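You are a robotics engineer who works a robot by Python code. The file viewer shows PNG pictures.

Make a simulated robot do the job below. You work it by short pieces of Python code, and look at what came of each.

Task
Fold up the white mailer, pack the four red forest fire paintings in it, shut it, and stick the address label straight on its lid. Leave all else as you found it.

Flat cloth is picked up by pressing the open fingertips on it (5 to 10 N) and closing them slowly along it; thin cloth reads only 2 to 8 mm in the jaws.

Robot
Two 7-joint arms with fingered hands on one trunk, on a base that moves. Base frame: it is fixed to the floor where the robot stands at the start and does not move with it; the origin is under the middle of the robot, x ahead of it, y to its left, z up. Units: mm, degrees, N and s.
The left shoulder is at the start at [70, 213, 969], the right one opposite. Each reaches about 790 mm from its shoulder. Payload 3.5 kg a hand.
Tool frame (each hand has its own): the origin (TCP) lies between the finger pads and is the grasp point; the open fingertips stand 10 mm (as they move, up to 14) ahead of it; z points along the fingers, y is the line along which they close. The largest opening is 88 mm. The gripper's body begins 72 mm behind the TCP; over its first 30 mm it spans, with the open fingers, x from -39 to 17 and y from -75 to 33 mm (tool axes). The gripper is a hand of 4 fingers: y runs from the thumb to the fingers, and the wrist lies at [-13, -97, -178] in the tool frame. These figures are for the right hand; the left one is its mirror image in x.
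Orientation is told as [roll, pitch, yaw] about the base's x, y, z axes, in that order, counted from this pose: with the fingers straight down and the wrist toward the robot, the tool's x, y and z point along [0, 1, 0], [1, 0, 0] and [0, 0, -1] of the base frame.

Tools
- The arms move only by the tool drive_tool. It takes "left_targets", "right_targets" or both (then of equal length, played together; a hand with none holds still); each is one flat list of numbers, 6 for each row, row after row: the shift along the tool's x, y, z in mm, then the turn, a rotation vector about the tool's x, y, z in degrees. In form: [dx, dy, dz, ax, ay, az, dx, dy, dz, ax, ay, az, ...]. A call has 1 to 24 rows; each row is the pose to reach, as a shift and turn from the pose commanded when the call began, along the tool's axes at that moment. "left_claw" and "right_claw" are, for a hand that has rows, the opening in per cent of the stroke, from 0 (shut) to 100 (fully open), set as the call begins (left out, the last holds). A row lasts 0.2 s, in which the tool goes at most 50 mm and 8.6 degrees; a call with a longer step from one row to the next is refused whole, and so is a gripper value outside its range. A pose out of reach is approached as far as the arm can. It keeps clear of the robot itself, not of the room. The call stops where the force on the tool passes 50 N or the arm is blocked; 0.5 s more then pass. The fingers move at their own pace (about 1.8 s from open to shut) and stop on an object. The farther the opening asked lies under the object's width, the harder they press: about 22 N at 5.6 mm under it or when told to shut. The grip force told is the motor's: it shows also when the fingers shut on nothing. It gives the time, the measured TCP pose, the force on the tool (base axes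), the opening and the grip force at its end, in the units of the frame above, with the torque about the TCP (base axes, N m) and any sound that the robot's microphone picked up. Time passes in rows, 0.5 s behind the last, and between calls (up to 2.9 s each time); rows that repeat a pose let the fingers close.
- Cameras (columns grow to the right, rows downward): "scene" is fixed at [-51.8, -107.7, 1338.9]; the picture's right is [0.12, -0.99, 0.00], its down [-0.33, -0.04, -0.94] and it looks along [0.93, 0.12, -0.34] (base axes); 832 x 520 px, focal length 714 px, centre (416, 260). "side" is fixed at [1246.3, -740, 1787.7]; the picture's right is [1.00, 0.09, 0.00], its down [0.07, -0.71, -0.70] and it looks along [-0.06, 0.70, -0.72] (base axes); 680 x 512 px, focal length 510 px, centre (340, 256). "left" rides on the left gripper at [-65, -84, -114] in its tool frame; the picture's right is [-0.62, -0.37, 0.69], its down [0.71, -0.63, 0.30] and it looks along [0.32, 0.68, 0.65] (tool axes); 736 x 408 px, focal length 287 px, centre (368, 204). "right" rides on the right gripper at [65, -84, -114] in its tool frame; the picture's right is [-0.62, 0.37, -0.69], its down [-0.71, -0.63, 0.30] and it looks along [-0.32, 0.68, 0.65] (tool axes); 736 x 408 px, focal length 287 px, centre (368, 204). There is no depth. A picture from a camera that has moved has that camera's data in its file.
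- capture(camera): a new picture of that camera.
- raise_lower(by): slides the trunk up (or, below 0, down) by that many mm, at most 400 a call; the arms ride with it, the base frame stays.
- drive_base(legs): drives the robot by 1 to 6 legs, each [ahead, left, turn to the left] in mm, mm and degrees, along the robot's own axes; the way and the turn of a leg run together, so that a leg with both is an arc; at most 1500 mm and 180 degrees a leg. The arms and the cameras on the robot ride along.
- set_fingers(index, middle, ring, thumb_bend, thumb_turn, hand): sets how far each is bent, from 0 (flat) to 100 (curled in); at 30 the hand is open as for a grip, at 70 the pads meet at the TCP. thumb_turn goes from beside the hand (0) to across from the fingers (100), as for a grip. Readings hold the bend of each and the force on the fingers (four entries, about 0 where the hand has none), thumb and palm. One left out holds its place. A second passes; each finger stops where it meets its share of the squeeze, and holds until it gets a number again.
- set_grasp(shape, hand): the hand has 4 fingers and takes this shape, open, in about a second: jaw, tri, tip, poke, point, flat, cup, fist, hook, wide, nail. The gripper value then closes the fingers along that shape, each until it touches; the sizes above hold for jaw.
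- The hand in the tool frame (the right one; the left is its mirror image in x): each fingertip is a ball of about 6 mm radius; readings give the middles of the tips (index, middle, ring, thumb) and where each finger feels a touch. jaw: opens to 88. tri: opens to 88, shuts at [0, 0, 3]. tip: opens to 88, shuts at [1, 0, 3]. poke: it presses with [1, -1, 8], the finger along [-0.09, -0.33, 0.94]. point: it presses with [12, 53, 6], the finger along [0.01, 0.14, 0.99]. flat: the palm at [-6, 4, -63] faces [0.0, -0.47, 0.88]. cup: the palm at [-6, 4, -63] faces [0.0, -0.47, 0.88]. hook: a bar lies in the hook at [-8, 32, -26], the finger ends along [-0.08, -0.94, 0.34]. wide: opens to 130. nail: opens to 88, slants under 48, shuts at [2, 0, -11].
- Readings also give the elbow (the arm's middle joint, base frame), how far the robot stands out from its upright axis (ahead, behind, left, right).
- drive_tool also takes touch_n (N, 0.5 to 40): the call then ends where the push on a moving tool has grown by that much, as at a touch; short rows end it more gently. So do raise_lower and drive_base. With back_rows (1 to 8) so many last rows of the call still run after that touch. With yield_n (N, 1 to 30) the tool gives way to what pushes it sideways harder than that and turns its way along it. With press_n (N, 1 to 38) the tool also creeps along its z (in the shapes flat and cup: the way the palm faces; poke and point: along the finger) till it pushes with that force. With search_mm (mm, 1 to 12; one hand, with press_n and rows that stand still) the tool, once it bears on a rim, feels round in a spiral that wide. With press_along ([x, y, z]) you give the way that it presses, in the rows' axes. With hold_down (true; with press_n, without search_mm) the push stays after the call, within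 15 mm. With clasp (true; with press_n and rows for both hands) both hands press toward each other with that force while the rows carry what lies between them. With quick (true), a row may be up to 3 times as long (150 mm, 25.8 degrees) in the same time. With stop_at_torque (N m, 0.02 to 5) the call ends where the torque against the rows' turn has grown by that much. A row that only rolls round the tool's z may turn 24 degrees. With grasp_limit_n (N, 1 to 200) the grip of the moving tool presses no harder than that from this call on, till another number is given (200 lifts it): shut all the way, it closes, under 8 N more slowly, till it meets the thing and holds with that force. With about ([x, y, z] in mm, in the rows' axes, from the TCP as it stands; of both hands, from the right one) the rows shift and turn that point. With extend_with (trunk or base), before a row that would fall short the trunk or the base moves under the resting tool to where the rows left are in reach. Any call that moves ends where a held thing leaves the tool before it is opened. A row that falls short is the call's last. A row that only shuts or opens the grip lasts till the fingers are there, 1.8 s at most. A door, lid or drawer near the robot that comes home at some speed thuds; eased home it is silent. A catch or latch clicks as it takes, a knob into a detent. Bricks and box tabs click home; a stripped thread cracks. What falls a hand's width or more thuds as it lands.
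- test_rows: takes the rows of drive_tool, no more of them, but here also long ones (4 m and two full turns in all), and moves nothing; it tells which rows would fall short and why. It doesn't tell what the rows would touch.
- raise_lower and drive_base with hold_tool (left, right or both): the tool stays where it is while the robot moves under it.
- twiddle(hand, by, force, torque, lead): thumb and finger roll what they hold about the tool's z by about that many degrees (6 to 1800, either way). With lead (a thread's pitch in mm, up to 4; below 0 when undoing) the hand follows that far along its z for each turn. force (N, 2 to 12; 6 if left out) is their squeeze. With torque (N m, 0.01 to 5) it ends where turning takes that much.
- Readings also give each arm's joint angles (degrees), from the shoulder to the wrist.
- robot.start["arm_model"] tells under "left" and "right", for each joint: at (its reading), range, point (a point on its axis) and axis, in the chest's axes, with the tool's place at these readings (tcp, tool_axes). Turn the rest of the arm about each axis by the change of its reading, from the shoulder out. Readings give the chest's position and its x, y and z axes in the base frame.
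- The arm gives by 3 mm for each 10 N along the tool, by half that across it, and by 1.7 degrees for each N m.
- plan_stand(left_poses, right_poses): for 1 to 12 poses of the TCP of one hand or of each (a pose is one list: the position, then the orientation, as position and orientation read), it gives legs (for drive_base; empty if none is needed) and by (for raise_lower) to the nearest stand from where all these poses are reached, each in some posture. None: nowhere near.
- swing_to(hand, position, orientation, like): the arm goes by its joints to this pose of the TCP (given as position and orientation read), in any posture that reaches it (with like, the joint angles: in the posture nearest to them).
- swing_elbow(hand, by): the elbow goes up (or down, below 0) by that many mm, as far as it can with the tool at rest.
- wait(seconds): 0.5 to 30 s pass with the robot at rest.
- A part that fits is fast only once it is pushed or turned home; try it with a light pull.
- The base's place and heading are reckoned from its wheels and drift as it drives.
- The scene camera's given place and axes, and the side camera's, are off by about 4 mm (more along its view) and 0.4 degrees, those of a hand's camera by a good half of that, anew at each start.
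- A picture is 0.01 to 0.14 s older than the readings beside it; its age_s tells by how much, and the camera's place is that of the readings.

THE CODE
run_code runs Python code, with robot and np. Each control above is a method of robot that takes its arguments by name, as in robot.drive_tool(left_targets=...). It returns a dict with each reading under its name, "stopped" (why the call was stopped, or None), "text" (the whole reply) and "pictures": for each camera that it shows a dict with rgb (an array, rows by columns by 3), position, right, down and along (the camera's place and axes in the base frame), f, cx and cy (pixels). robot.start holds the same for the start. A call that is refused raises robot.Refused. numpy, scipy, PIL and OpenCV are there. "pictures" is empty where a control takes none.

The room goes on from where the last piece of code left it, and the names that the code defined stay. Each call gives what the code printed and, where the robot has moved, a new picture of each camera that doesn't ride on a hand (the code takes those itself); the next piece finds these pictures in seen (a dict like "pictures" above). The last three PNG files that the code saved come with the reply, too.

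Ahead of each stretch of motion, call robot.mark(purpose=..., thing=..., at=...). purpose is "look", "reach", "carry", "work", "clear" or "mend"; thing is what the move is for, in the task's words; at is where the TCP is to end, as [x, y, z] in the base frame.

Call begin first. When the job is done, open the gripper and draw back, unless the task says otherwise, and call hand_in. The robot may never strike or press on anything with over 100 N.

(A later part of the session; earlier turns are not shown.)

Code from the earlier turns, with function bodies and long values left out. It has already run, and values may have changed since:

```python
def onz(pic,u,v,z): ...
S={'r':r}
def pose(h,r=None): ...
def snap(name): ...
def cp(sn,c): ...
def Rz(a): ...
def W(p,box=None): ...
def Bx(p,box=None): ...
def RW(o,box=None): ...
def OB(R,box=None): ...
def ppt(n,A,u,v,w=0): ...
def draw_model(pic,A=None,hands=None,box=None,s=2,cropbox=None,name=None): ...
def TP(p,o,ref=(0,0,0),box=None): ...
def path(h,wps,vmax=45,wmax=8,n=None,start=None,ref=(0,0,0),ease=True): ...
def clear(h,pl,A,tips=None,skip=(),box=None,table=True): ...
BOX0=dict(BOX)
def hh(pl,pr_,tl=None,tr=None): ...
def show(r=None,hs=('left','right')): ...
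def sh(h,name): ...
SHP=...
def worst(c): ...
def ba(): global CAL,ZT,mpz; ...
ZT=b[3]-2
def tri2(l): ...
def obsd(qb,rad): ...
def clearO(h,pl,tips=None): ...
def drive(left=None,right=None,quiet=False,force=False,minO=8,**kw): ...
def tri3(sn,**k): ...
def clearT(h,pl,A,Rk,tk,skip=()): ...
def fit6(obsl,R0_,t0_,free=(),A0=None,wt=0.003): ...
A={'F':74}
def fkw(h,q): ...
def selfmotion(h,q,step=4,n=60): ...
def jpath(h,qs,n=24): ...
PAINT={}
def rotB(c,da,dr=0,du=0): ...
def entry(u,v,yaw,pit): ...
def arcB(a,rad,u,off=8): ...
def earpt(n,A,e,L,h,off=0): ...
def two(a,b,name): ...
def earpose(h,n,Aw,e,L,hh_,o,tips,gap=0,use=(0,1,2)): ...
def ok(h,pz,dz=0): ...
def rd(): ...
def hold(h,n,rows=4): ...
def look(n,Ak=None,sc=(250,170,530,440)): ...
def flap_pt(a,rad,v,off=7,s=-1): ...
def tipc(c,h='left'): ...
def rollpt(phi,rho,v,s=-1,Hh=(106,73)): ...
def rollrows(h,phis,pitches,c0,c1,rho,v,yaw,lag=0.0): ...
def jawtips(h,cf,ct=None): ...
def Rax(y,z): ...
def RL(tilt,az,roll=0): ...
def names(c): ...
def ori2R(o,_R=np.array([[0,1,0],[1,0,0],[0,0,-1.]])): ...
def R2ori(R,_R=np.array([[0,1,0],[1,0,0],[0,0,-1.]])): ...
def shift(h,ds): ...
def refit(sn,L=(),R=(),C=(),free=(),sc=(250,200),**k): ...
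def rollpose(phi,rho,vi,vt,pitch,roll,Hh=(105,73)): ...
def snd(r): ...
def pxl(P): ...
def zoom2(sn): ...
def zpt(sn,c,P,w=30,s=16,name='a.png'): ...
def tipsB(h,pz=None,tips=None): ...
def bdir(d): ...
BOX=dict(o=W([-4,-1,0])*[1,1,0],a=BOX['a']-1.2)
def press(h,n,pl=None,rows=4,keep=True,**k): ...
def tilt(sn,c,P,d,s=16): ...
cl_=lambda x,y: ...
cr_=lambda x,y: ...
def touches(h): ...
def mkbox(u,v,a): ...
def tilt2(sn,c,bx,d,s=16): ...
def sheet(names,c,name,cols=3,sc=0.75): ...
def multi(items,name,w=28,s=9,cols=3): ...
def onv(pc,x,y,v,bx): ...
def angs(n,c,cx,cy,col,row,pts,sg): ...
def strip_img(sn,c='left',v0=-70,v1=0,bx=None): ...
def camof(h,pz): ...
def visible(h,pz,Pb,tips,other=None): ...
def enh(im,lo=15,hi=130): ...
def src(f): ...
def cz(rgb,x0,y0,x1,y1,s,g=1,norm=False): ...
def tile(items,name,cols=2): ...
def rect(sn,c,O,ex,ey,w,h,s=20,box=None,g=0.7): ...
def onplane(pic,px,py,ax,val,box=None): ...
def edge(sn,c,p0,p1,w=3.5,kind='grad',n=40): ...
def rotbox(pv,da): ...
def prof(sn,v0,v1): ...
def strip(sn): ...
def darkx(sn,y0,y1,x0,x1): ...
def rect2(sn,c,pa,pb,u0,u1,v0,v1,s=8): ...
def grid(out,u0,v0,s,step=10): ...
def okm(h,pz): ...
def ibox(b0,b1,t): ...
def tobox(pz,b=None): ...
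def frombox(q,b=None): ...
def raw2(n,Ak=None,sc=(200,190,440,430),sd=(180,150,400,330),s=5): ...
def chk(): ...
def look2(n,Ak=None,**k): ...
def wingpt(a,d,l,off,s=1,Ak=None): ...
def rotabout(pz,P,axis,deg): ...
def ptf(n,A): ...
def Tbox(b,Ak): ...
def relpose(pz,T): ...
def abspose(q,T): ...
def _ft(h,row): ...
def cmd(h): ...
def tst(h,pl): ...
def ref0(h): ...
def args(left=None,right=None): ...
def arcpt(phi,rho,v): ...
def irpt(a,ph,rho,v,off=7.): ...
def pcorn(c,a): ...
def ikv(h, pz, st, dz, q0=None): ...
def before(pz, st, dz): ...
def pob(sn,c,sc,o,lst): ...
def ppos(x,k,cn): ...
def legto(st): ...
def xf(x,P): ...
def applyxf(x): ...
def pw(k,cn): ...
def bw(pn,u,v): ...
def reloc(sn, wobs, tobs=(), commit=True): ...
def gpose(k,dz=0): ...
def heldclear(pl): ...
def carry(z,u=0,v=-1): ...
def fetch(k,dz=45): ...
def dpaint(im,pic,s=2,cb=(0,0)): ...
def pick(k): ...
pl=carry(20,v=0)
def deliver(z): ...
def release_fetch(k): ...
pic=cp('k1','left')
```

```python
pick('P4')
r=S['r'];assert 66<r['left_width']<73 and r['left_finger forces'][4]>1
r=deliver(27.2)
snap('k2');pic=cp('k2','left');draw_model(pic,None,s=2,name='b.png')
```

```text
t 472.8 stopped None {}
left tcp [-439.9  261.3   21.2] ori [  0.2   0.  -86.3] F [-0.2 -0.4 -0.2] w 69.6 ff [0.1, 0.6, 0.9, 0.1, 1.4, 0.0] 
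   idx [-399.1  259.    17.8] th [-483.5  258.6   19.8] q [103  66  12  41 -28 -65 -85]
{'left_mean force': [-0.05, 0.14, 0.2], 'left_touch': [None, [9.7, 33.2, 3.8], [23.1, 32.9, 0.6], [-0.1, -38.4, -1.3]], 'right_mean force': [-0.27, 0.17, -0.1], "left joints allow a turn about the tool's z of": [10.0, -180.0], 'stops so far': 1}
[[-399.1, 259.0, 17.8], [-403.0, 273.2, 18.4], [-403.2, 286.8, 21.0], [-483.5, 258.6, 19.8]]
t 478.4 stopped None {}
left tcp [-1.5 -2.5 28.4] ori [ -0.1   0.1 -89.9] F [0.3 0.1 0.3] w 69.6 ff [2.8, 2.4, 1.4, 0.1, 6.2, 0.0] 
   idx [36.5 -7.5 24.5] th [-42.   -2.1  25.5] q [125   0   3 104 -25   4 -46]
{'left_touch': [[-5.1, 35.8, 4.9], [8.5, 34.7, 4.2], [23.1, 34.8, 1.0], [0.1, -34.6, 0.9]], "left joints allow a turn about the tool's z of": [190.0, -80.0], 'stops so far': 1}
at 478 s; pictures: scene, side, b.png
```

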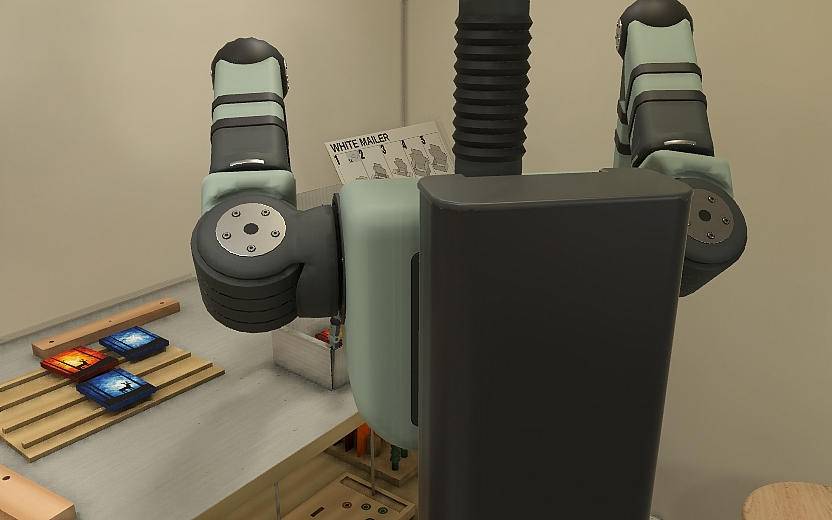

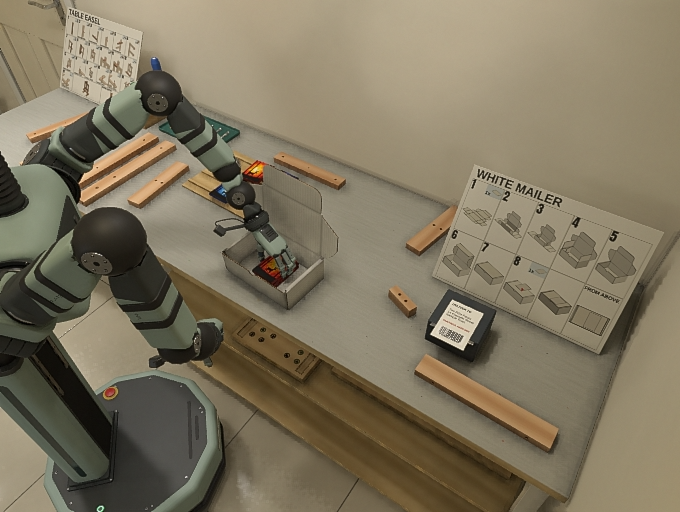

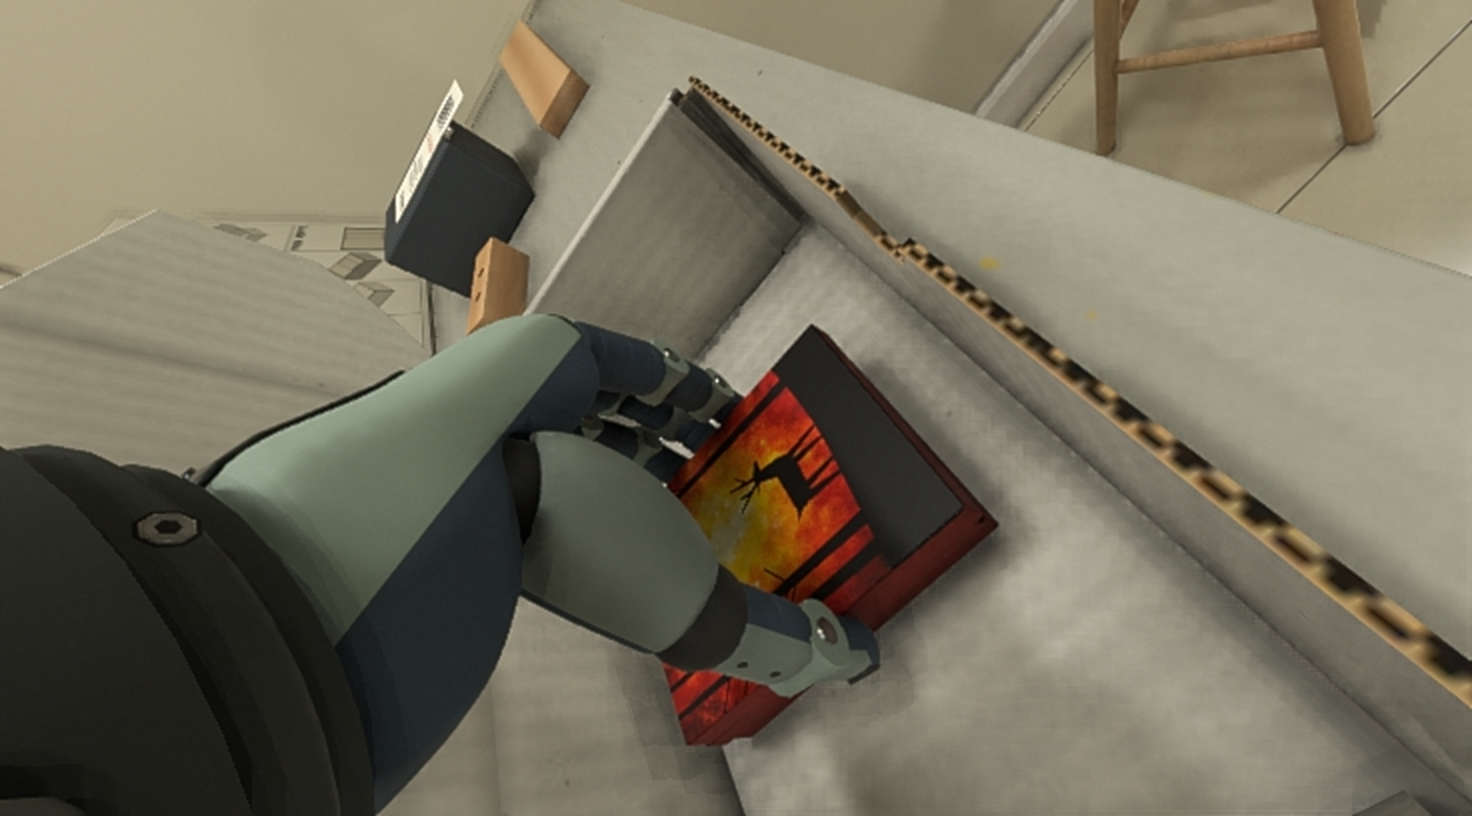

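```python
r=drive(left=shift('left',[[1,1.5,-2.2]]),minO=-99)
PAINT['P3']=(PAINT['P3'][0]+[0,0,0],PAINT['P3'][1])
r=release_fetch('P3')
snap('k3');pic=cp('k3','left');dpaint(draw_model(pic,None,s=2),pic,2).save('b.png')
```

```text
t 478.8 stopped None {}
left tcp [ 0.1 -0.7 26.5] ori [ -0.1   0.1 -89.9] F [ 0.  -0.7  1. ] w 69.9 ff [2.7, 2.4, 1.5, 0.0, 6.1, 0.0] 
   idx [38.1 -5.8 22.6] th [-40.5  -0.3  23.6] q [124   0   3 103 -25   4 -46]
{'left_touch': [[-5.4, 33.8, 4.8], [8.9, 35.1, 4.1], [23.8, 35.0, 1.6], [0.3, -36.3, 1.3]], "left joints allow a turn about the tool's z of": [190.0, -80.0], 'stops so far': 1}
t 480.2 stopped None {}
left tcp [-0.6 -1.  25.4] ori [ -0.1   0.2 -89.9] F [ 0.3  0.2 -0.8] w 80.9 ff [0.0, 0.1, 0.0, 0.0, 0.0, 0.1] 
   idx [46.5 -6.6 22.5] th [-48.   -1.4  22.9] q [124   0   3 103 -25   4 -46]
{'left_mean force': [0.11, -0.07, 0.31], 'right_mean force': [-0.17, 0.01, 0.18], "left joints allow a turn about the tool's z of": [190.0, -80.0], 'stops so far': 1}
(28, 'midT', 'ol') every row is in reach
t 484.4 stopped None {}
left tcp [-325.7  264.3   68.9] ori [ -0.1  -0.3 -81.1] F [-0.4  0.4 -0.5] w 80.9 ff [0.0, 0.1, 0.0, 0.1, 0.0, 0.1] 
   idx [-278.2  266.    66.4] th [-372.4  256.6   66. ] q [121  51 -11  59 -36 -46 -66]
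{"left joints allow a turn about the tool's z of": [30.0, -190.0], 'stops so far': 1}
at 484 s; pictures: scene, side, b.png
```

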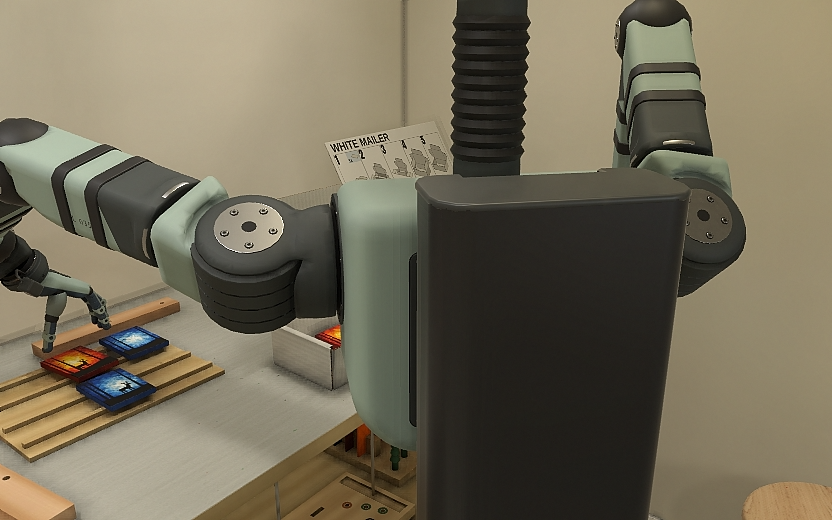

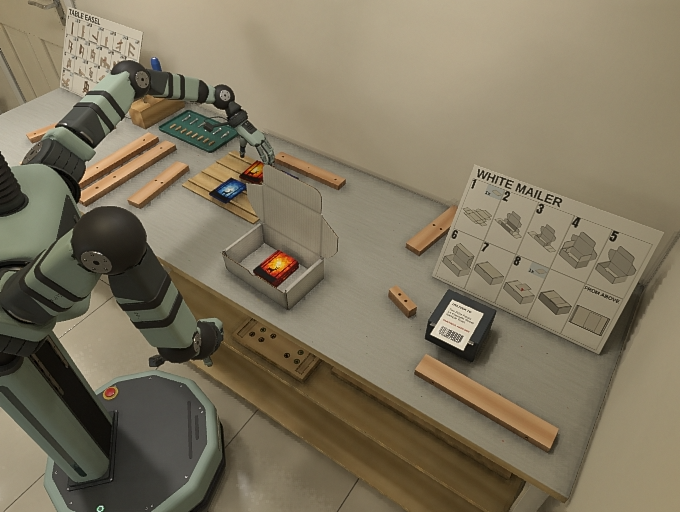

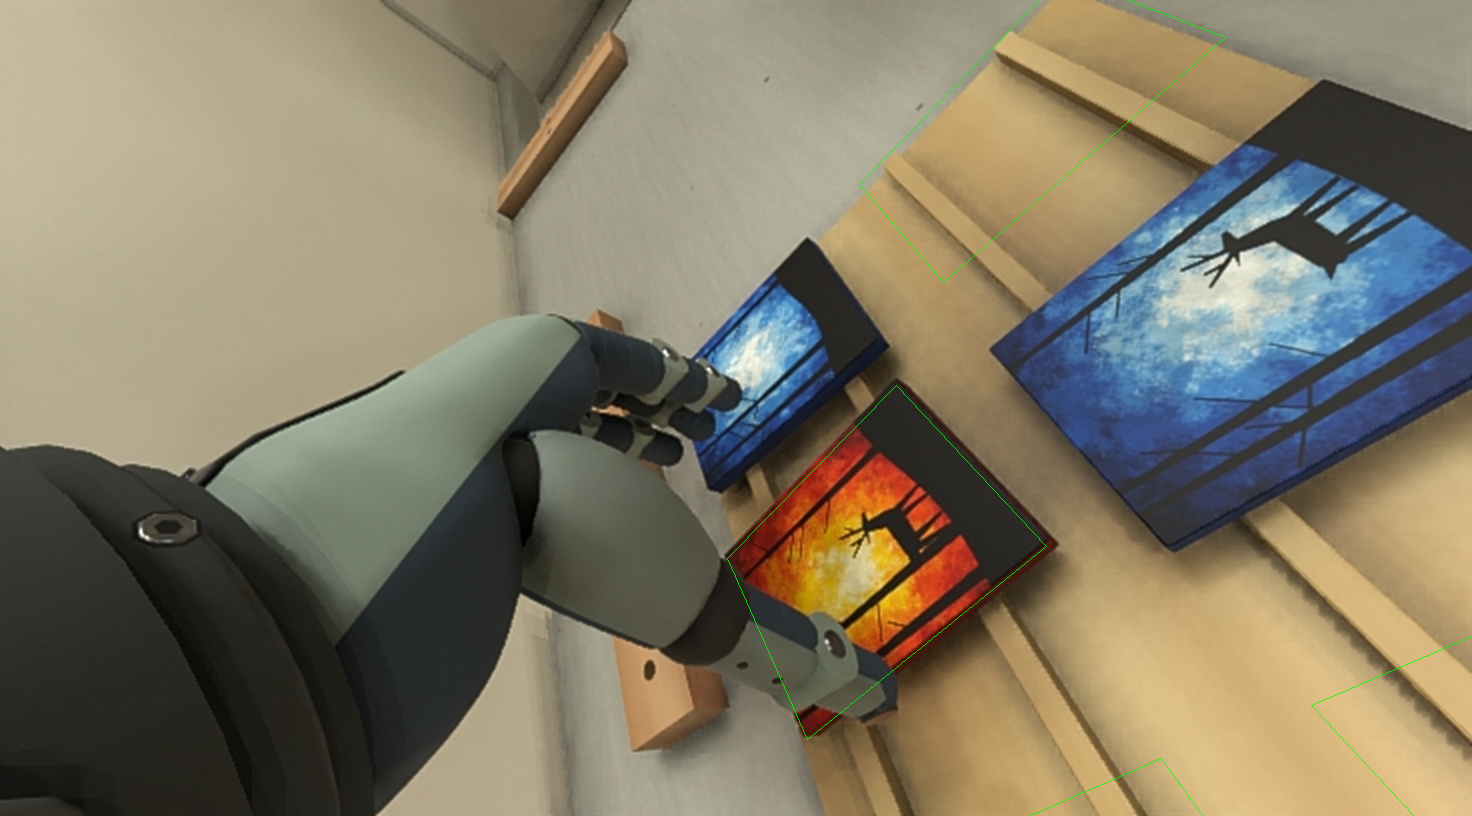

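```python
PAINT['P3']=(PAINT['P3'][0]+[1.0,-.3,0],PAINT['P3'][1])
c_,a_=PAINT['P3']
g=[(Bx(onz(pic,x/2,y/2,ZT+23),BOX0)-c_)@Rz(a_) for x,y in((879,339),(711,486))];print(g)
assert min(q[0] for q in g)>58
pick('P3')
r=S['r'];assert 66<r['left_width']<73 and r['left_finger forces'][4]>1
r=deliver(34.3)
snap('k4');pic=cp('k4','left');draw_model(pic,None,s=2,name='b.png')
```

```text
[array([ 53.5, -52.9,  -0.5]), array([66.4, 39.7, -0.5])]
Traceback (most recent call last):
  File "code364", line 4, in <module>
    assert min(q[0] for q in g)>58
           ^^^^^^^^^^^^^^^^^^^^^^^
AssertionError
at 484 s; pictures: none, as the robot has not moved
```

```python
PAINT['P3']=(PAINT['P3'][0]+[-1.5,1,0],PAINT['P3'][1])
pick('P3')
r=S['r'];assert 66<r['left_width']<73 and r['left_finger forces'][4]>1
r=deliver(34.3)
snap('k4');pic=cp('k4','left');draw_model(pic,None,s=2,name='b.png')
```

```text
t 486.4 stopped None {}
left tcp [-329.   263.6   22.3] ori [  0.3  -0.1 -80.7] F [ 1.4 -0.5  1.1] w 72.0 ff [0.1, 0.7, 1.6, 0.0, 0.8, 0.0] 
   idx [-286.   265.4   18.2] th [-370.9  256.6   19.4] q [111  52  -5  56 -36 -43 -67]
{'left_mean force': [0.34, -0.15, 0.97], 'left_touch': [None, [9.1, 33.8, 3.6], [25.5, 40.5, 5.0], [-0.2, -37.2, 0.6]], 'right_mean force': [-0.11, 0.13, -0.03], "left joints allow a turn about the tool's z of": [30.0, -160.0], 'stops so far': 1}
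[[-286.0, 265.4, 18.2], [-292.0, 278.3, 18.8], [-294.0, 292.7, 22.0], [-370.9, 256.6, 19.4]]
Traceback (most recent call last):
  File "code365", line 3, in <module>
    r=S['r'];assert 66<r['left_width']<73 and r['left_finger forces'][4]>1
                    ^^^^^^^^^^^^^^^^^^^^^^^^^^^^^^^^^^^^^^^^^^^^^^^^^^^^^^
AssertionError
at 486 s; pictures: scene, side
```

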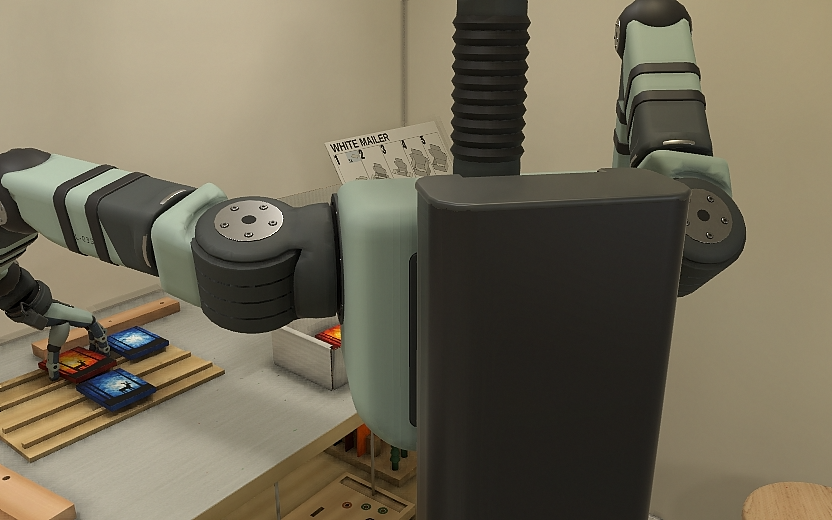

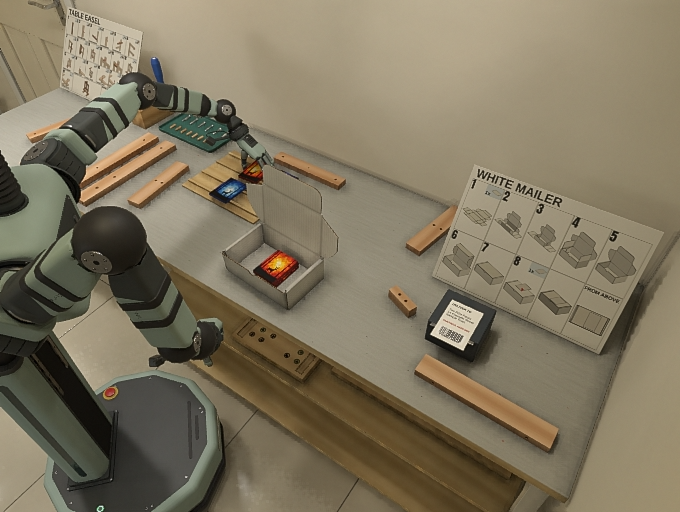

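```python
r=drive(left=shift('left',[[0,0,.7],[0,0,1.2],[0,0,1.5],[0,0,1.5]]),minO=-99)
assert 66<r['left_width']<73 and r['left_finger forces'][4]>2
r=deliver(34.3)
snap('k4');pic=cp('k4','left');draw_model(pic,None,s=2,name='b.png')
```

```text
t 487.3 stopped None {}
left tcp [-329.4  264.1   22.8] ori [  0.2   0.1 -80.7] F [ 0.1 -0.1 -0.4] w 72.2 ff [2.3, 2.0, 1.8, 0.0, 6.3, 0.0] 
   idx [-289.9  265.7   18.5] th [-368.1  257.    19.8] q [112  52  -5  56 -36 -43 -67]
{'left_touch': [[-5.4, 35.4, 1.7], [9.2, 35.3, 3.9], [23.0, 34.6, 0.8], [-1.4, -34.4, 0.9]], "left joints allow a turn about the tool's z of": [30.0, -160.0], 'stops so far': 1}
t 492.3 stopped None {}
left tcp [-0.4 -0.8 36.3] ori [ -0.1   0.  -90. ] F [ 0.7 -0.1 -0.2] w 68.6 ff [2.0, 2.0, 2.0, 0.0, 6.1, 0.1] 
   idx [40.  -4.5 32.8] th [-39.5  -1.4  33.8] q [126   0   2 104 -26   3 -46]
{'left_touch': [[-5.3, 34.7, 2.7], [9.0, 35.6, 4.0], [23.0, 34.9, 0.4], [0.8, -35.5, 2.8]], "left joints allow a turn about the tool's z of": [190.0, -70.0], 'stops so far': 1}
at 492 s; pictures: scene, side, b.png
```

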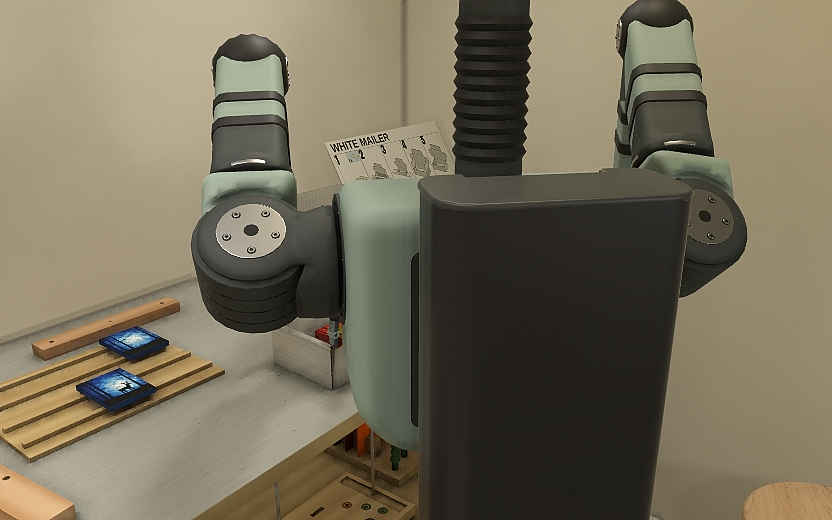

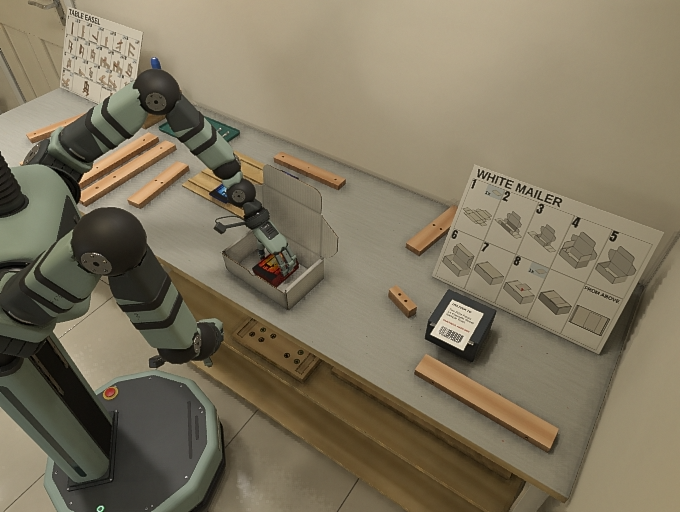

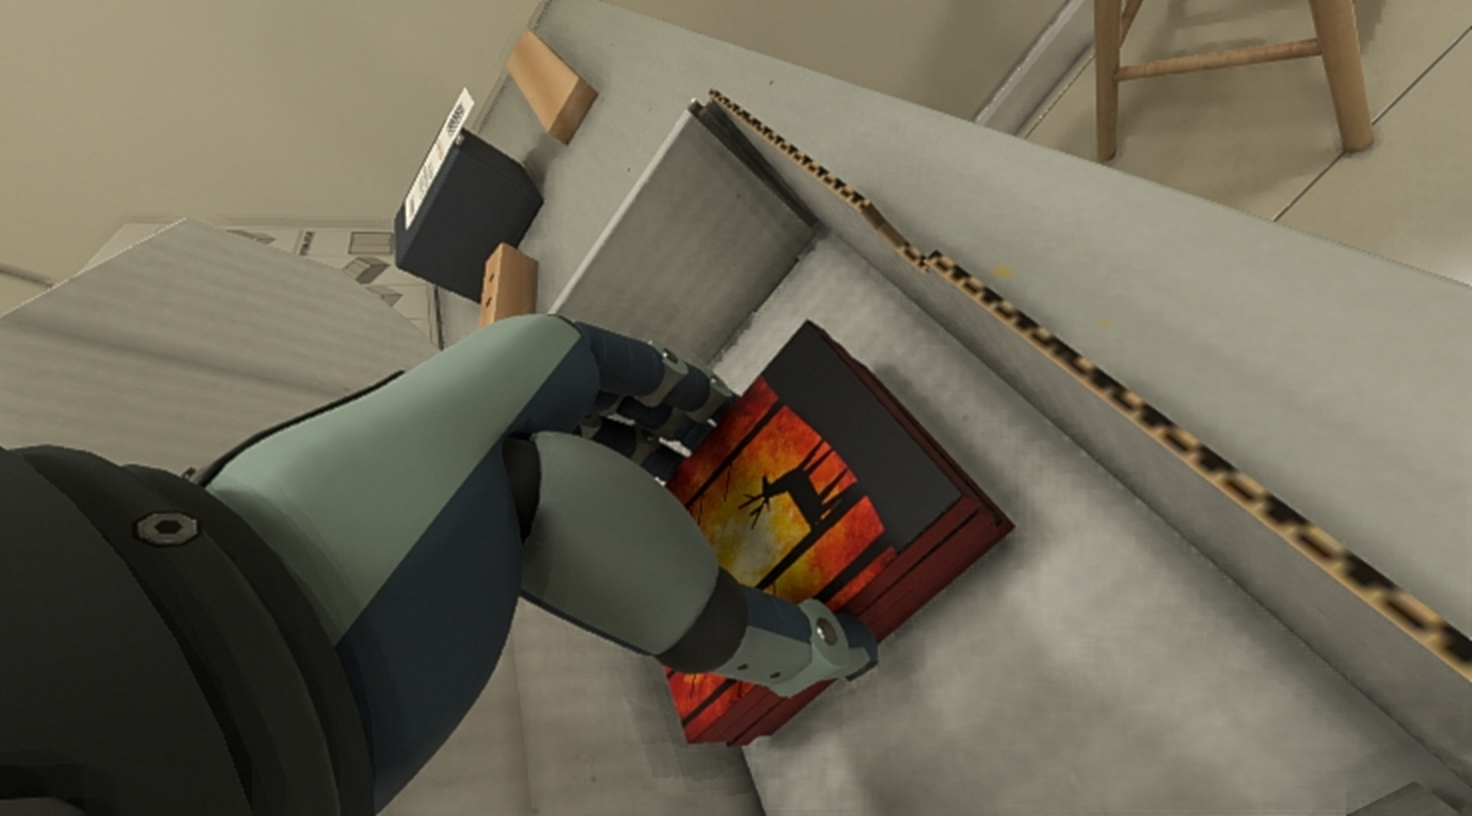

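```python
r=drive(left=shift('left',[[0,.5,-2.0]]),minO=-99)
robot.mark(purpose='clear',thing='red forest fire painting',at=list(map(float,pose('left')[0])))
S['r']=robot.drive_tool(left_targets=[0.]*6,left_claw=100,grasp_limit_n=200);show(hs=('left',))
snap('k5')
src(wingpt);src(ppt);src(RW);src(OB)
print(robot.start.keys())
print(SHP if 'SHP' in globals() else None)
```

```text
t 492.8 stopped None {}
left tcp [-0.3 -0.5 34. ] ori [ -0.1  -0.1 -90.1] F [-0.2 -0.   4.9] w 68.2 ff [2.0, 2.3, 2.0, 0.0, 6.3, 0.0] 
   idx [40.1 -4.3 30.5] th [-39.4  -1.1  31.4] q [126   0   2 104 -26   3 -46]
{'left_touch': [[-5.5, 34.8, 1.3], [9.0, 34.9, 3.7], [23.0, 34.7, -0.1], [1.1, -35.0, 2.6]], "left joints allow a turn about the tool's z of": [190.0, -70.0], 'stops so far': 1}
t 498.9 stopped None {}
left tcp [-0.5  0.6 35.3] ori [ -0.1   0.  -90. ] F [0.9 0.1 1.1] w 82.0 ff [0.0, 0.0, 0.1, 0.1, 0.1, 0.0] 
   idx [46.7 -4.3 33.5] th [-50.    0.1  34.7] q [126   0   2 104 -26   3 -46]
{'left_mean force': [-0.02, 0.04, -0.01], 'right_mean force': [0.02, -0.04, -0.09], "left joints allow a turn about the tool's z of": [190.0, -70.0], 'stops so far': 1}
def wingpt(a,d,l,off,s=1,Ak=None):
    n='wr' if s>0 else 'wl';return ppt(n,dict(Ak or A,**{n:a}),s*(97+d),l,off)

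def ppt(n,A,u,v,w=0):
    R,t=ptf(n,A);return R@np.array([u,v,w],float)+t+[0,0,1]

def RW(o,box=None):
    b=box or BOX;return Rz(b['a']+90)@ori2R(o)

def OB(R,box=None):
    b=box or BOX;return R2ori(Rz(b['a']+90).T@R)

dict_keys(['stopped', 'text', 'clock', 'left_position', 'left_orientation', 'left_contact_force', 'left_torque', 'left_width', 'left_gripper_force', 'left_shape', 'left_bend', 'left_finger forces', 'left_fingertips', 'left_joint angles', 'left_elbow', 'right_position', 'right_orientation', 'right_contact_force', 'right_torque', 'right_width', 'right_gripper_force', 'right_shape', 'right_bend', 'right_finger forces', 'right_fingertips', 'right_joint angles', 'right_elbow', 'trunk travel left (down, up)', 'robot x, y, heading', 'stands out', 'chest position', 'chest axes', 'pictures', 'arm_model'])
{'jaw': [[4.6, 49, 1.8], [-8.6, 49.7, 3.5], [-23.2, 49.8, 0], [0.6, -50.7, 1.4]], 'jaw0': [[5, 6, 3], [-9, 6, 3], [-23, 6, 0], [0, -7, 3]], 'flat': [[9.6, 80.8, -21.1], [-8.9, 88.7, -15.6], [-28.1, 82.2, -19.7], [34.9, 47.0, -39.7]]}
at 499 s; pictures: scene, side
```

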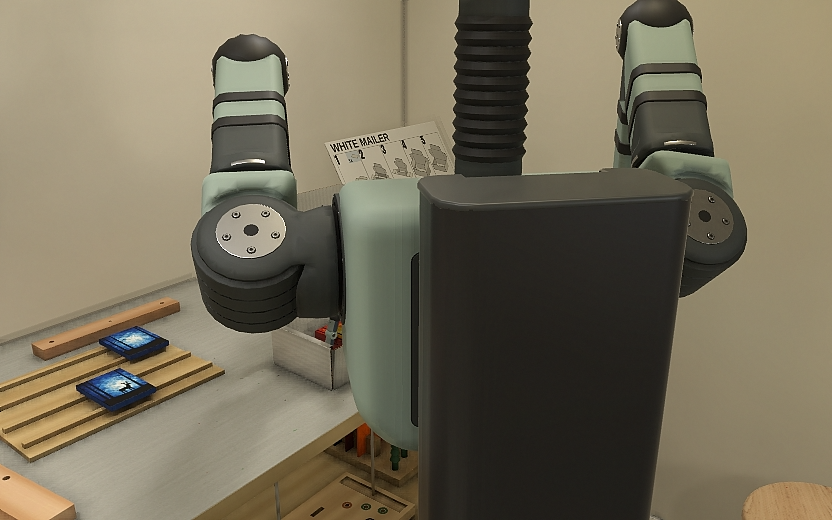

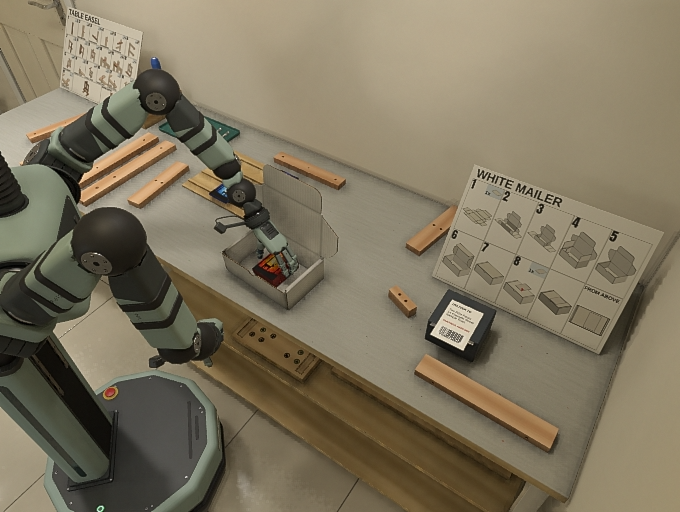

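```python
def Rh(h,phi,th):
    s=1 if h=='left' else -1;f,t=np.radians([phi,th])
    z=np.array([s*np.cos(f)*np.cos(t),np.sin(f)*np.cos(t),-np.sin(t)]);y=np.array([-s*np.sin(f),np.cos(f),0])
    return Rz(BOX['a'])@np.c_[np.cross(y,z),y,z]
def Aof(al=None,w=None,t=None,B=None,A0=None):
    a=dict(A0 or A)
    if B is not None:a['B']=B
    if al is not None:a['lid']=180-al-a['B']
    if w is not None:a['wl']=a['wr']=w
    if t is not None:a['tuck']=t
    return a
print(wingpt(0,35,231,-7),wingpt(0,35,231,7),ppt('lid',A,0,266),ppt('lid',A,0,136))
PT={'left':np.array([-12,52,0.]),'right':np.array([12,52,0.])}
def wpose(h,w,al,d,l,phi,th,off=-7.5,B=None):
    Ak=Aof(al,w,B=B);P=wingpt(w,d,136+l,off,1 if h=='right' else -1,Ak);return TP(P,Rh(h,phi,th),ref=PT[h]),Ak
ST2=(-115,-428,-6)
for dz in(0,60,120):
  for th in(20,35):
    print(dz,th)
    for h in('left','right'):
        q0=[90,40,-20,90,0,0,0];o=[]
        for w,al,d,phi in((0,95,38,-15),(50,95,36,5),(100,92,33,20),(100,60,33,20),(100,38,33,20)):
            pz,Ak=wpose(h,w,al,d,92,phi,th);q,e,m=ikv(h,pz,ST2,dz,q0);q0=q;o.append((q.tolist(),e,m))
        print('  ',h,o[0],o[2],o[4])
  print('  tuck',[ikv('right',TP(p,(0,pt,0)),ST2,dz,[90,20,0,90,0,0,0]) for p,pt in(([0,-25,160],35),([0,-20,110],-10),([0,-40,80],-20))])
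  print('  label',[ikv('right',TP(p,(0,pt,0),box=b),ST2,dz,[40,20,0,90,0,0,0]) for p,pt,b in(([385,0,75],-70,BOX0),([385,0,75],-80,BOX0),([0,-46,95],-60,BOX))])
```

```text
[132.   89.2 163.6] [132.   75.3 165. ] [  0.   85.7 199.1] [ 0.  73.  69.7]
0 20
   left ([116, 55, 20, 97, -36, -33, -11], 0, 47) ([104, 68, 36, 139, -30, 31, -33], 0, 5) ([64, 71, 52, 141, -47, 24, -61], 0, 3)
   right ([118, 52, 18, 107, -36, -19, -13], 0, 37) ([86, 57, 50, 142, -43, 48, -46], 0, 2) ([32, 57, 83, 143, -54, 35, -82], 0, 1)
0 35
   left ([131, 43, 2, 102, -37, -24, -14], 0, 39) ([137, 37, 3, 142, -32, 40, -11], 0, 2) ([93, 68, 32, 144, -39, 43, -57], 32, 0)
   right ([133, 39, 3, 112, -36, -11, -13], 0, 32) ([124, 43, 36, 144, 2, 56, 8], 0, 0) ([33, 53, 89, 144, -57, 58, -98], 42, 0)
  tuck [(array([130,  -3,  56,  90,  54, -38,   5]), 0, 20), (array([130, -14,  59, 120,  68,  19,  44]), 0, 9), (array([122, -23,  57, 123,  84,  28,  67]), 22, 0)]
  label [(array([ 155,  121,   -8,   92,  -43,  -24, -115]), 0, 15), (array([ 163,  131,  -10,   83,  -46,  -37, -114]), 0, 7), (array([ 81,  -4,  51, 122,  12, 115, -42]), 111, 0)]
60 20
   left ([101, 54, 28, 90, -38, -33, -15], 0, 46) ([86, 63, 40, 131, -43, 27, -43], 0, 13) ([47, 66, 63, 130, -50, 18, -62], 0, 14)
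   right ([103, 51, 25, 100, -38, -20, -18], 0, 44) ([66, 55, 60, 134, -49, 40, -56], 0, 10) ([28, 55, 80, 132, -55, 27, -78], 0, 12)
60 35
   left ([118, 46, 10, 98, -35, -23, -20], 0, 46) ([111, 56, 25, 137, -28, 41, -31], 0, 7) ([68, 65, 47, 138, -46, 37, -66], 0, 6)
   right ([119, 42, 10, 107, -34, -10, -21], 0, 37) ([101, 45, 34, 138, -34, 57, -32], 0, 6) ([33, 53, 81, 139, -55, 47, -90], 0, 5)
  tuck [(array([122,  -3,  55,  91,  53, -30,   6]), 0, 20), (array([118, -18,  54, 116,  71,  28,  46]), 0, 5), (array([108, -23,  48, 116,  84,  36,  70]), 49, 0)]
  label [(array([ 164,  130,  -14,   79,  -41,  -34, -117]), 0, 6), (array([ 170,  140,  -10,   67,  -42,  -49, -116]), 8, 0), (array([ 75,  -7,  43, 111,  12, 115, -34]), 96, 0)]
120 20
   left ([85, 52, 38, 81, -40, -35, -18], 0, 44) ([66, 60, 52, 122, -46, 21, -47], 0, 22) ([35, 60, 71, 118, -50, 11, -61], 0, 26)
   right ([88, 49, 34, 91, -40, -22, -21], 0, 44) ([52, 52, 66, 124, -50, 32, -59], 0, 20) ([24, 50, 81, 119, -54, 19, -72], 0, 25)
120 35
   left ([104, 46, 17, 91, -37, -23, -24], 0, 47) ([92, 54, 31, 129, -39, 38, -42], 0, 15) ([52, 61, 56, 127, -48, 30, -67], 0, 17)
   right ([105, 43, 17, 100, -36, -10, -25], 0, 44) ([78, 47, 45, 130, -45, 51, -51], 0, 14) ([31, 51, 77, 128, -54, 39, -84], 0, 16)
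  tuck [(array([113,  -4,  54,  89,  53, -22,   5]), 0, 19), (array([105, -19,  50, 109,  74,  37,  45]), 0, 4), (array([ 94, -23,  40, 105,  84,  44,  69]), 61, 0)]
  label [(array([ 170,  140,  -13,   62,  -35,  -47, -120]), 17, 0), (array([ 170,  147,    0,   52,  -24,  -65, -130]), 68, 0), (array([ 68, -11,  37,  98,  13, 115, -28]), 73, 0)]
at 499 s; pictures: none, as the robot has not moved
```

```python
def stb(u,v,a=0): 
    p=Bx(W([u,v,0]),BOX0);return (p[0],p[1],BOX['a']-BOX0['a']+a)
def best(h,pz,st,dz,seeds):
    o=[ikv(h,pz,st,dz,q) for q in seeds];return max(o,key=lambda x:x[2]-5*x[1])
seeds=[[60,20,0,90,0,0,0],[20,20,0,110,0,60,0],[90,30,30,90,30,30,30]]
for (u,v,a) in((0,-530,0),(-60,-530,0),(0,-580,0),(60,-540,0)):
  for dz in(0,80):
    st=stb(u,v,a);print((u,v,a),dz,np.round(st))
    for h in('left','right'):
        q0=[90,40,-20,90,0,0,0];o=[]
        for w,al,d,phi in((0,95,38,-15),(50,95,36,5),(100,92,33,20),(100,60,33,20),(100,38,33,20)):
            pz,Ak=wpose(h,w,al,d,92,phi,25);q,e,m=ikv(h,pz,st,dz,q0);q0=q;o.append((e,m))
        print('  ',h,o)
    print('  tuck',[best('right',TP(p,(0,pt,0)),st,dz,seeds) for p,pt in(([0,-25,160],35),([0,-20,110],-10),([0,-40,80],-20))])
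    print('  label',[best('right',TP(p,(0,pt,0),box=b),st,dz,seeds) for p,pt,b in(([385,0,75],-70,BOX0),([0,-46,95],-60,BOX))])
```

```text
(0, -530, 0) 0 [-164. -506.   -8.]
   left [(0, 48), (0, 33), (0, 19), (0, 13), (0, 13)]
   right [(0, 48), (0, 33), (0, 19), (0, 13), (0, 13)]
  tuck [(array([126,  -9,  42,  68,  49, -50,  -9]), 0, 14), (array([123,  -2,  55, 108,  60,  24,  18]), 0, 21), (array([  56,   22,   98,  118,  -19,   96, -116]), 0, 19)]
  label [(array([ 38,  61,  93,  55, -68, -11, -83]), 0, 16), (array([ 91,   3,  47, 115,  14, 115, -34]), 12, 0)]
(0, -530, 0) 80 [-164. -506.   -8.]
   left [(0, 46), (0, 41), (0, 28), (0, 24), (0, 26)]
   right [(0, 46), (0, 41), (0, 28), (0, 24), (0, 26)]
  tuck [(array([115,  -8,  43,  68,  50, -39, -10]), 0, 15), (array([  38,   15,  121,  107,   -4,   90, -124]), 0, 25), (array([ 59,  23,  84, 110, -11,  87, -96]), 0, 28)]
  label [(array([ 59,  31, -32,  30, -51,  90,  -6]), 0, 25), (array([ 80,  -3,  40, 101,  19, 115, -22]), 7, 0)]
(-60, -530, 0) 0 [-223. -498.   -8.]
   left [(0, 49), (0, 31), (0, 21), (0, 14), (0, 15)]
   right [(0, 47), (0, 37), (0, 20), (0, 14), (0, 14)]
  tuck [(array([128,   1,  41,  76,  50, -45, -14]), 0, 24), (array([125,   9,  50, 116,  56,  28,  13]), 0, 28), (array([121,  -3,  44, 123,  65,  45,  36]), 0, 19)]
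  label [(array([ 70,  37, -44,  34, -58,  90,  -2]), 0, 25), (array([ 97,   8,  37, 122,  14, 115, -26]), 15, 0)]
(-60, -530, 0) 80 [-223. -498.   -8.]
   left [(0, 47), (0, 39), (0, 29), (0, 25), (0, 28)]
   right [(0, 45), (0, 45), (0, 29), (0, 25), (0, 27)]
  tuck [(array([117,   2,  42,  77,  49, -35, -13]), 0, 25), (array([111,   7,  48, 111,  54,  40,  11]), 0, 30), (array([ 59,  35,  83, 117, -13,  82, -97]), 0, 27)]
  label [(array([ 48,  35, -25,  11,   0,  81,  44]), 2, 9), (array([ 85,   2,  32, 107,  17, 115, -16]), 15, 0)]
(0, -580, 0) 0 [-171. -555.   -8.]
   left [(0, 47), (0, 46), (0, 31), (0, 23), (0, 23)]
   right [(0, 47), (0, 46), (0, 31), (0, 23), (0, 23)]
  tuck [(array([121, -17,  24,  51,  31, -64,  -2]), 0, 6), (array([117,   1,  55,  96,  57,  23,   4]), 0, 24), (array([  49,   19,  113,  108,   -5,   88, -117]), 0, 27)]
  label [(array([ 76,  27, -42,  43, -53,  88,  -3]), 0, 27), (array([ 93,   3,  45, 107,  15, 108, -31]), 0, 7)]
(0, -580, 0) 80 [-171. -555.   -8.]
   left [(0, 46), (0, 50), (0, 39), (0, 34), (0, 35)]
   right [(0, 46), (0, 50), (0, 39), (0, 34), (0, 35)]
  tuck [(array([111, -16,  27,  49,  37, -55,  -7]), 0, 7), (array([103,   2,  57,  91,  56,  34,  -1]), 0, 25), (array([ 55,  22,  96, 101,   1,  79, -95]), 0, 36)]
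  label [(array([ 56,  27, -27,  21,  -2,  81,  37]), 0, 19), (array([ 82,  -3,  42,  92,  28, 107, -14]), 0, 8)]
(60, -540, 0) 0 [-106. -524.   -8.]
   left [(0, 47), (0, 39), (0, 22), (0, 16), (0, 16)]
   right [(0, 49), (0, 34), (0, 23), (0, 16), (0, 17)]
  tuck [(array([123, -21,  33,  54,  38, -61,   0]), 0, 2), (array([  48,    2,  122,  101,  -10,  100, -131]), 0, 15), (array([  56,   11,  100,  107,  -11,   96, -110]), 0, 19)]
  label [(array([ 41,  62,  89,  69, -66,  -4, -94]), 0, 18), (array([ 86,  -4,  54, 104,  16, 114, -39]), 0, 1)]
(60, -540, 0) 80 [-106. -524.   -8.]
   left [(0, 45), (0, 48), (0, 31), (0, 27), (0, 29)]
   right [(0, 47), (0, 42), (0, 31), (0, 27), (0, 29)]
  tuck [(array([112, -21,  36,  52,  44, -50,  -5]), 0, 2), (array([  44,    6,  116,   96,    1,   89, -115]), 0, 26), (array([ 57,  12,  88,  99,  -6,  88, -94]), 0, 27)]
  label [(array([ 72,  14, -32,  61,  -8, 102,  27]), 0, 13), (array([ 77, -10,  45,  90,  21, 112, -26]), 0, 3)]
at 499 s; pictures: none, as the robot has not moved
```

```python
pic=cp('k4','left')
print('stool feet',[Bx(onz(pic,x/2,y/2,0),BOX0).round() for x,y in((1105,157),(1360,147))])
ST2=stb(-20,-545,0);DZ2=50;print(ST2)
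Lp=before(TP([-245,-150,185],Rh('left',-12,28)),ST2,DZ2);Rp=before(TP([225,-150,185],Rh('right',-12,28)),ST2,DZ2)
print(Bx(Lp[0]),Bx(Rp[0]),ok('left',Lp),ok('right',Rp))
p=Bx(pose('left')[0])
pl=path('left',[TP([p[0]-4,p[1],90],(0,0,-90)),TP([-50,-8,120],(0,0,-90)),Lp],vmax=46)
pr=path('right',[Rp],n=len(pl));print(len(pl),len(path('right',[Rp])))
print([c for c in clear('left',pl,A)]);print(min(clear('right',pr,A)),min(hh(pl,pr)))
print(robot.test_rows(**args(pl,pr))['text'][:500])
print(legto(ST2))
```

```text
stool feet [array([ 468., -516., -800.]), array([ 169., -601., -800.])]
(np.float64(-185.88799006836766), np.float64(-518.0859452720874), np.float64(-7.847924389780829))
[-182.6   -2.   135. ] [ 184.1 -296.   135. ] ([140, 48, -25, 117, -55, -24, -23], 0, 27) ([140, 49, -27, 114, -56, -27, -21], 0, 28)
13 13
[(28, 'ring0', 'lid'), (33, 'ring0', 'tuck'), (42, 'thT', 'il'), (42, 'ring0', 'tuck'), (40, 'palm', 'wl'), (33, 'palm', 'wl'), (27, 'palm', 'wl'), (22, 'palm', 'wl'), (18, 'palm', 'wl'), (22, 'ring', 'wl'), (22, 'ring', 'wl'), (22, 'ring', 'wl'), (23, 'ring', 'wl')]
(136, 'ring', 'table') (226, 'idx', 'ring')
every row is in reach
left fingertips at the last pose, as now bent (base frame): [[901.0, 224.0, 939.0], [902.0, 229.0, 926.0], [901.0, 240.0, 915.0], [803.0, 219.0, 935.0]]
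right fingertips at the last pose, as now bent (base frame): [[1013.0, -206.0, 938.0], [1017.0, -212.0, 926.0], [1021.0, -220.0, 915.0], [965.0, -236.0, 934.0]]
([-10.902684575533232, -258.99561834443847, 38.77940561462645], array([  74.3, -243.2,    0. ]))
at 501 s; pictures: scene, side
```

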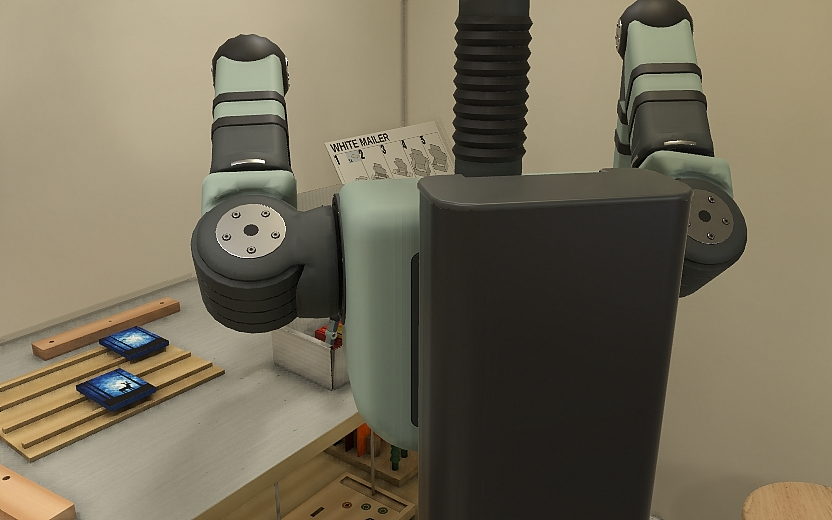

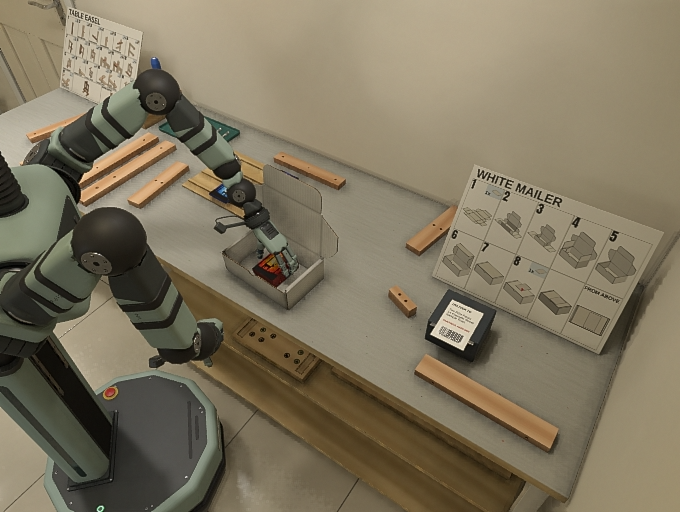

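```python
Lp=before(TP([-235,-170,185],Rh('left',-12,28)),ST2,DZ2);Rp=before(TP([225,-170,185],Rh('right',-12,28)),ST2,DZ2)
pl=path('left',[TP([p[0]-4,p[1],90],(0,0,-90)),TP([-50,-16,120],(0,0,-90)),Lp],vmax=46)
pr=path('right',[Rp],n=len(pl));print(min(clear('left',pl,A)))
robot.mark(purpose='clear',thing='red forest fire paintings',at=list(map(float,Lp[0])))
r=drive(left=pl,right=pr)
robot.mark(purpose='reach',thing='white mailer lid',at=list(map(float,W([-235,-170,185]))))
S['r']=robot.raise_lower(by=DZ2)
leg,D=legto(ST2)
S['r']=robot.drive_base(legs=[leg]);show();print(S['r']['robot x, y, heading'],Bx(np.array(S['r']['chest position'])),S['r']['stands out'])
snap('l0');two(draw_model(cp('l0','left'),A,s=2.4),draw_model(cp('l0','right'),A,s=2.4),'b.png')
```

```text
(28, 'ring0', 'lid')
t 504.8 stopped None {}
left tcp [-186.9  -22.8  134.8] ori [-62.1  -0.  -50.9] F [-1.2  0.2  0.5] w 82.0 ff [0.0, 0.1, 0.0, 0.1, 0.1, 0.1] 
   idx [-147.9    3.9  138.2] th [-224.9  -54.6  134.9] q [146  52 -27 123 -47 -24 -28]
right tcp [ 172.3 -310.7  134.2] ori [ 62.   -0.2 -26.7] F [ 0.3 -0.5  0.2] w 44.2 ff [0.0, 0.1, 0.0, 0.0, 0.0, 0.1] 
   idx [ 180.6 -282.7  137.3] th [ 157.8 -335.6  133.3] q [147  53 -31 119 -50 -29 -27]
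{"left joints allow a turn about the tool's z of": [80.0, -260.0], "right joints allow a turn about the tool's z of": [270.0, -70.0], 'stops so far': 1}
t 508.4 stopped None {}
left tcp [-227.4 -159.   185.2] ori [-62.    0.  -13.9] F [ 0.  -0.6 -0.3] w 82.0 ff [0.0, 0.1, 0.0, 0.0, 0.1, 0.0] 
   idx [-212.3 -114.1  188.6] th [-238.6 -207.2  185.3] q [146  51 -28 123 -47 -24 -28]
right tcp [ 231.  -173.9  185.6] ori [61.9 -0.2 10.2] F [0.2 0.1 0.2] w 44.2 ff [0.1, 0.0, 0.0, 0.1, 0.1, 0.1] 
   idx [ 220.9 -146.5  188.7] th [ 234.4 -202.5  184.7] q [148  52 -31 119 -50 -29 -26]
{'stops so far': 1}
[679.3, -311.1, 54.2] [ -25.1 -542.3  366.8] [448.0, 265.0, 523.0, 522.0]
at 508 s; pictures: scene, side, b.png
```

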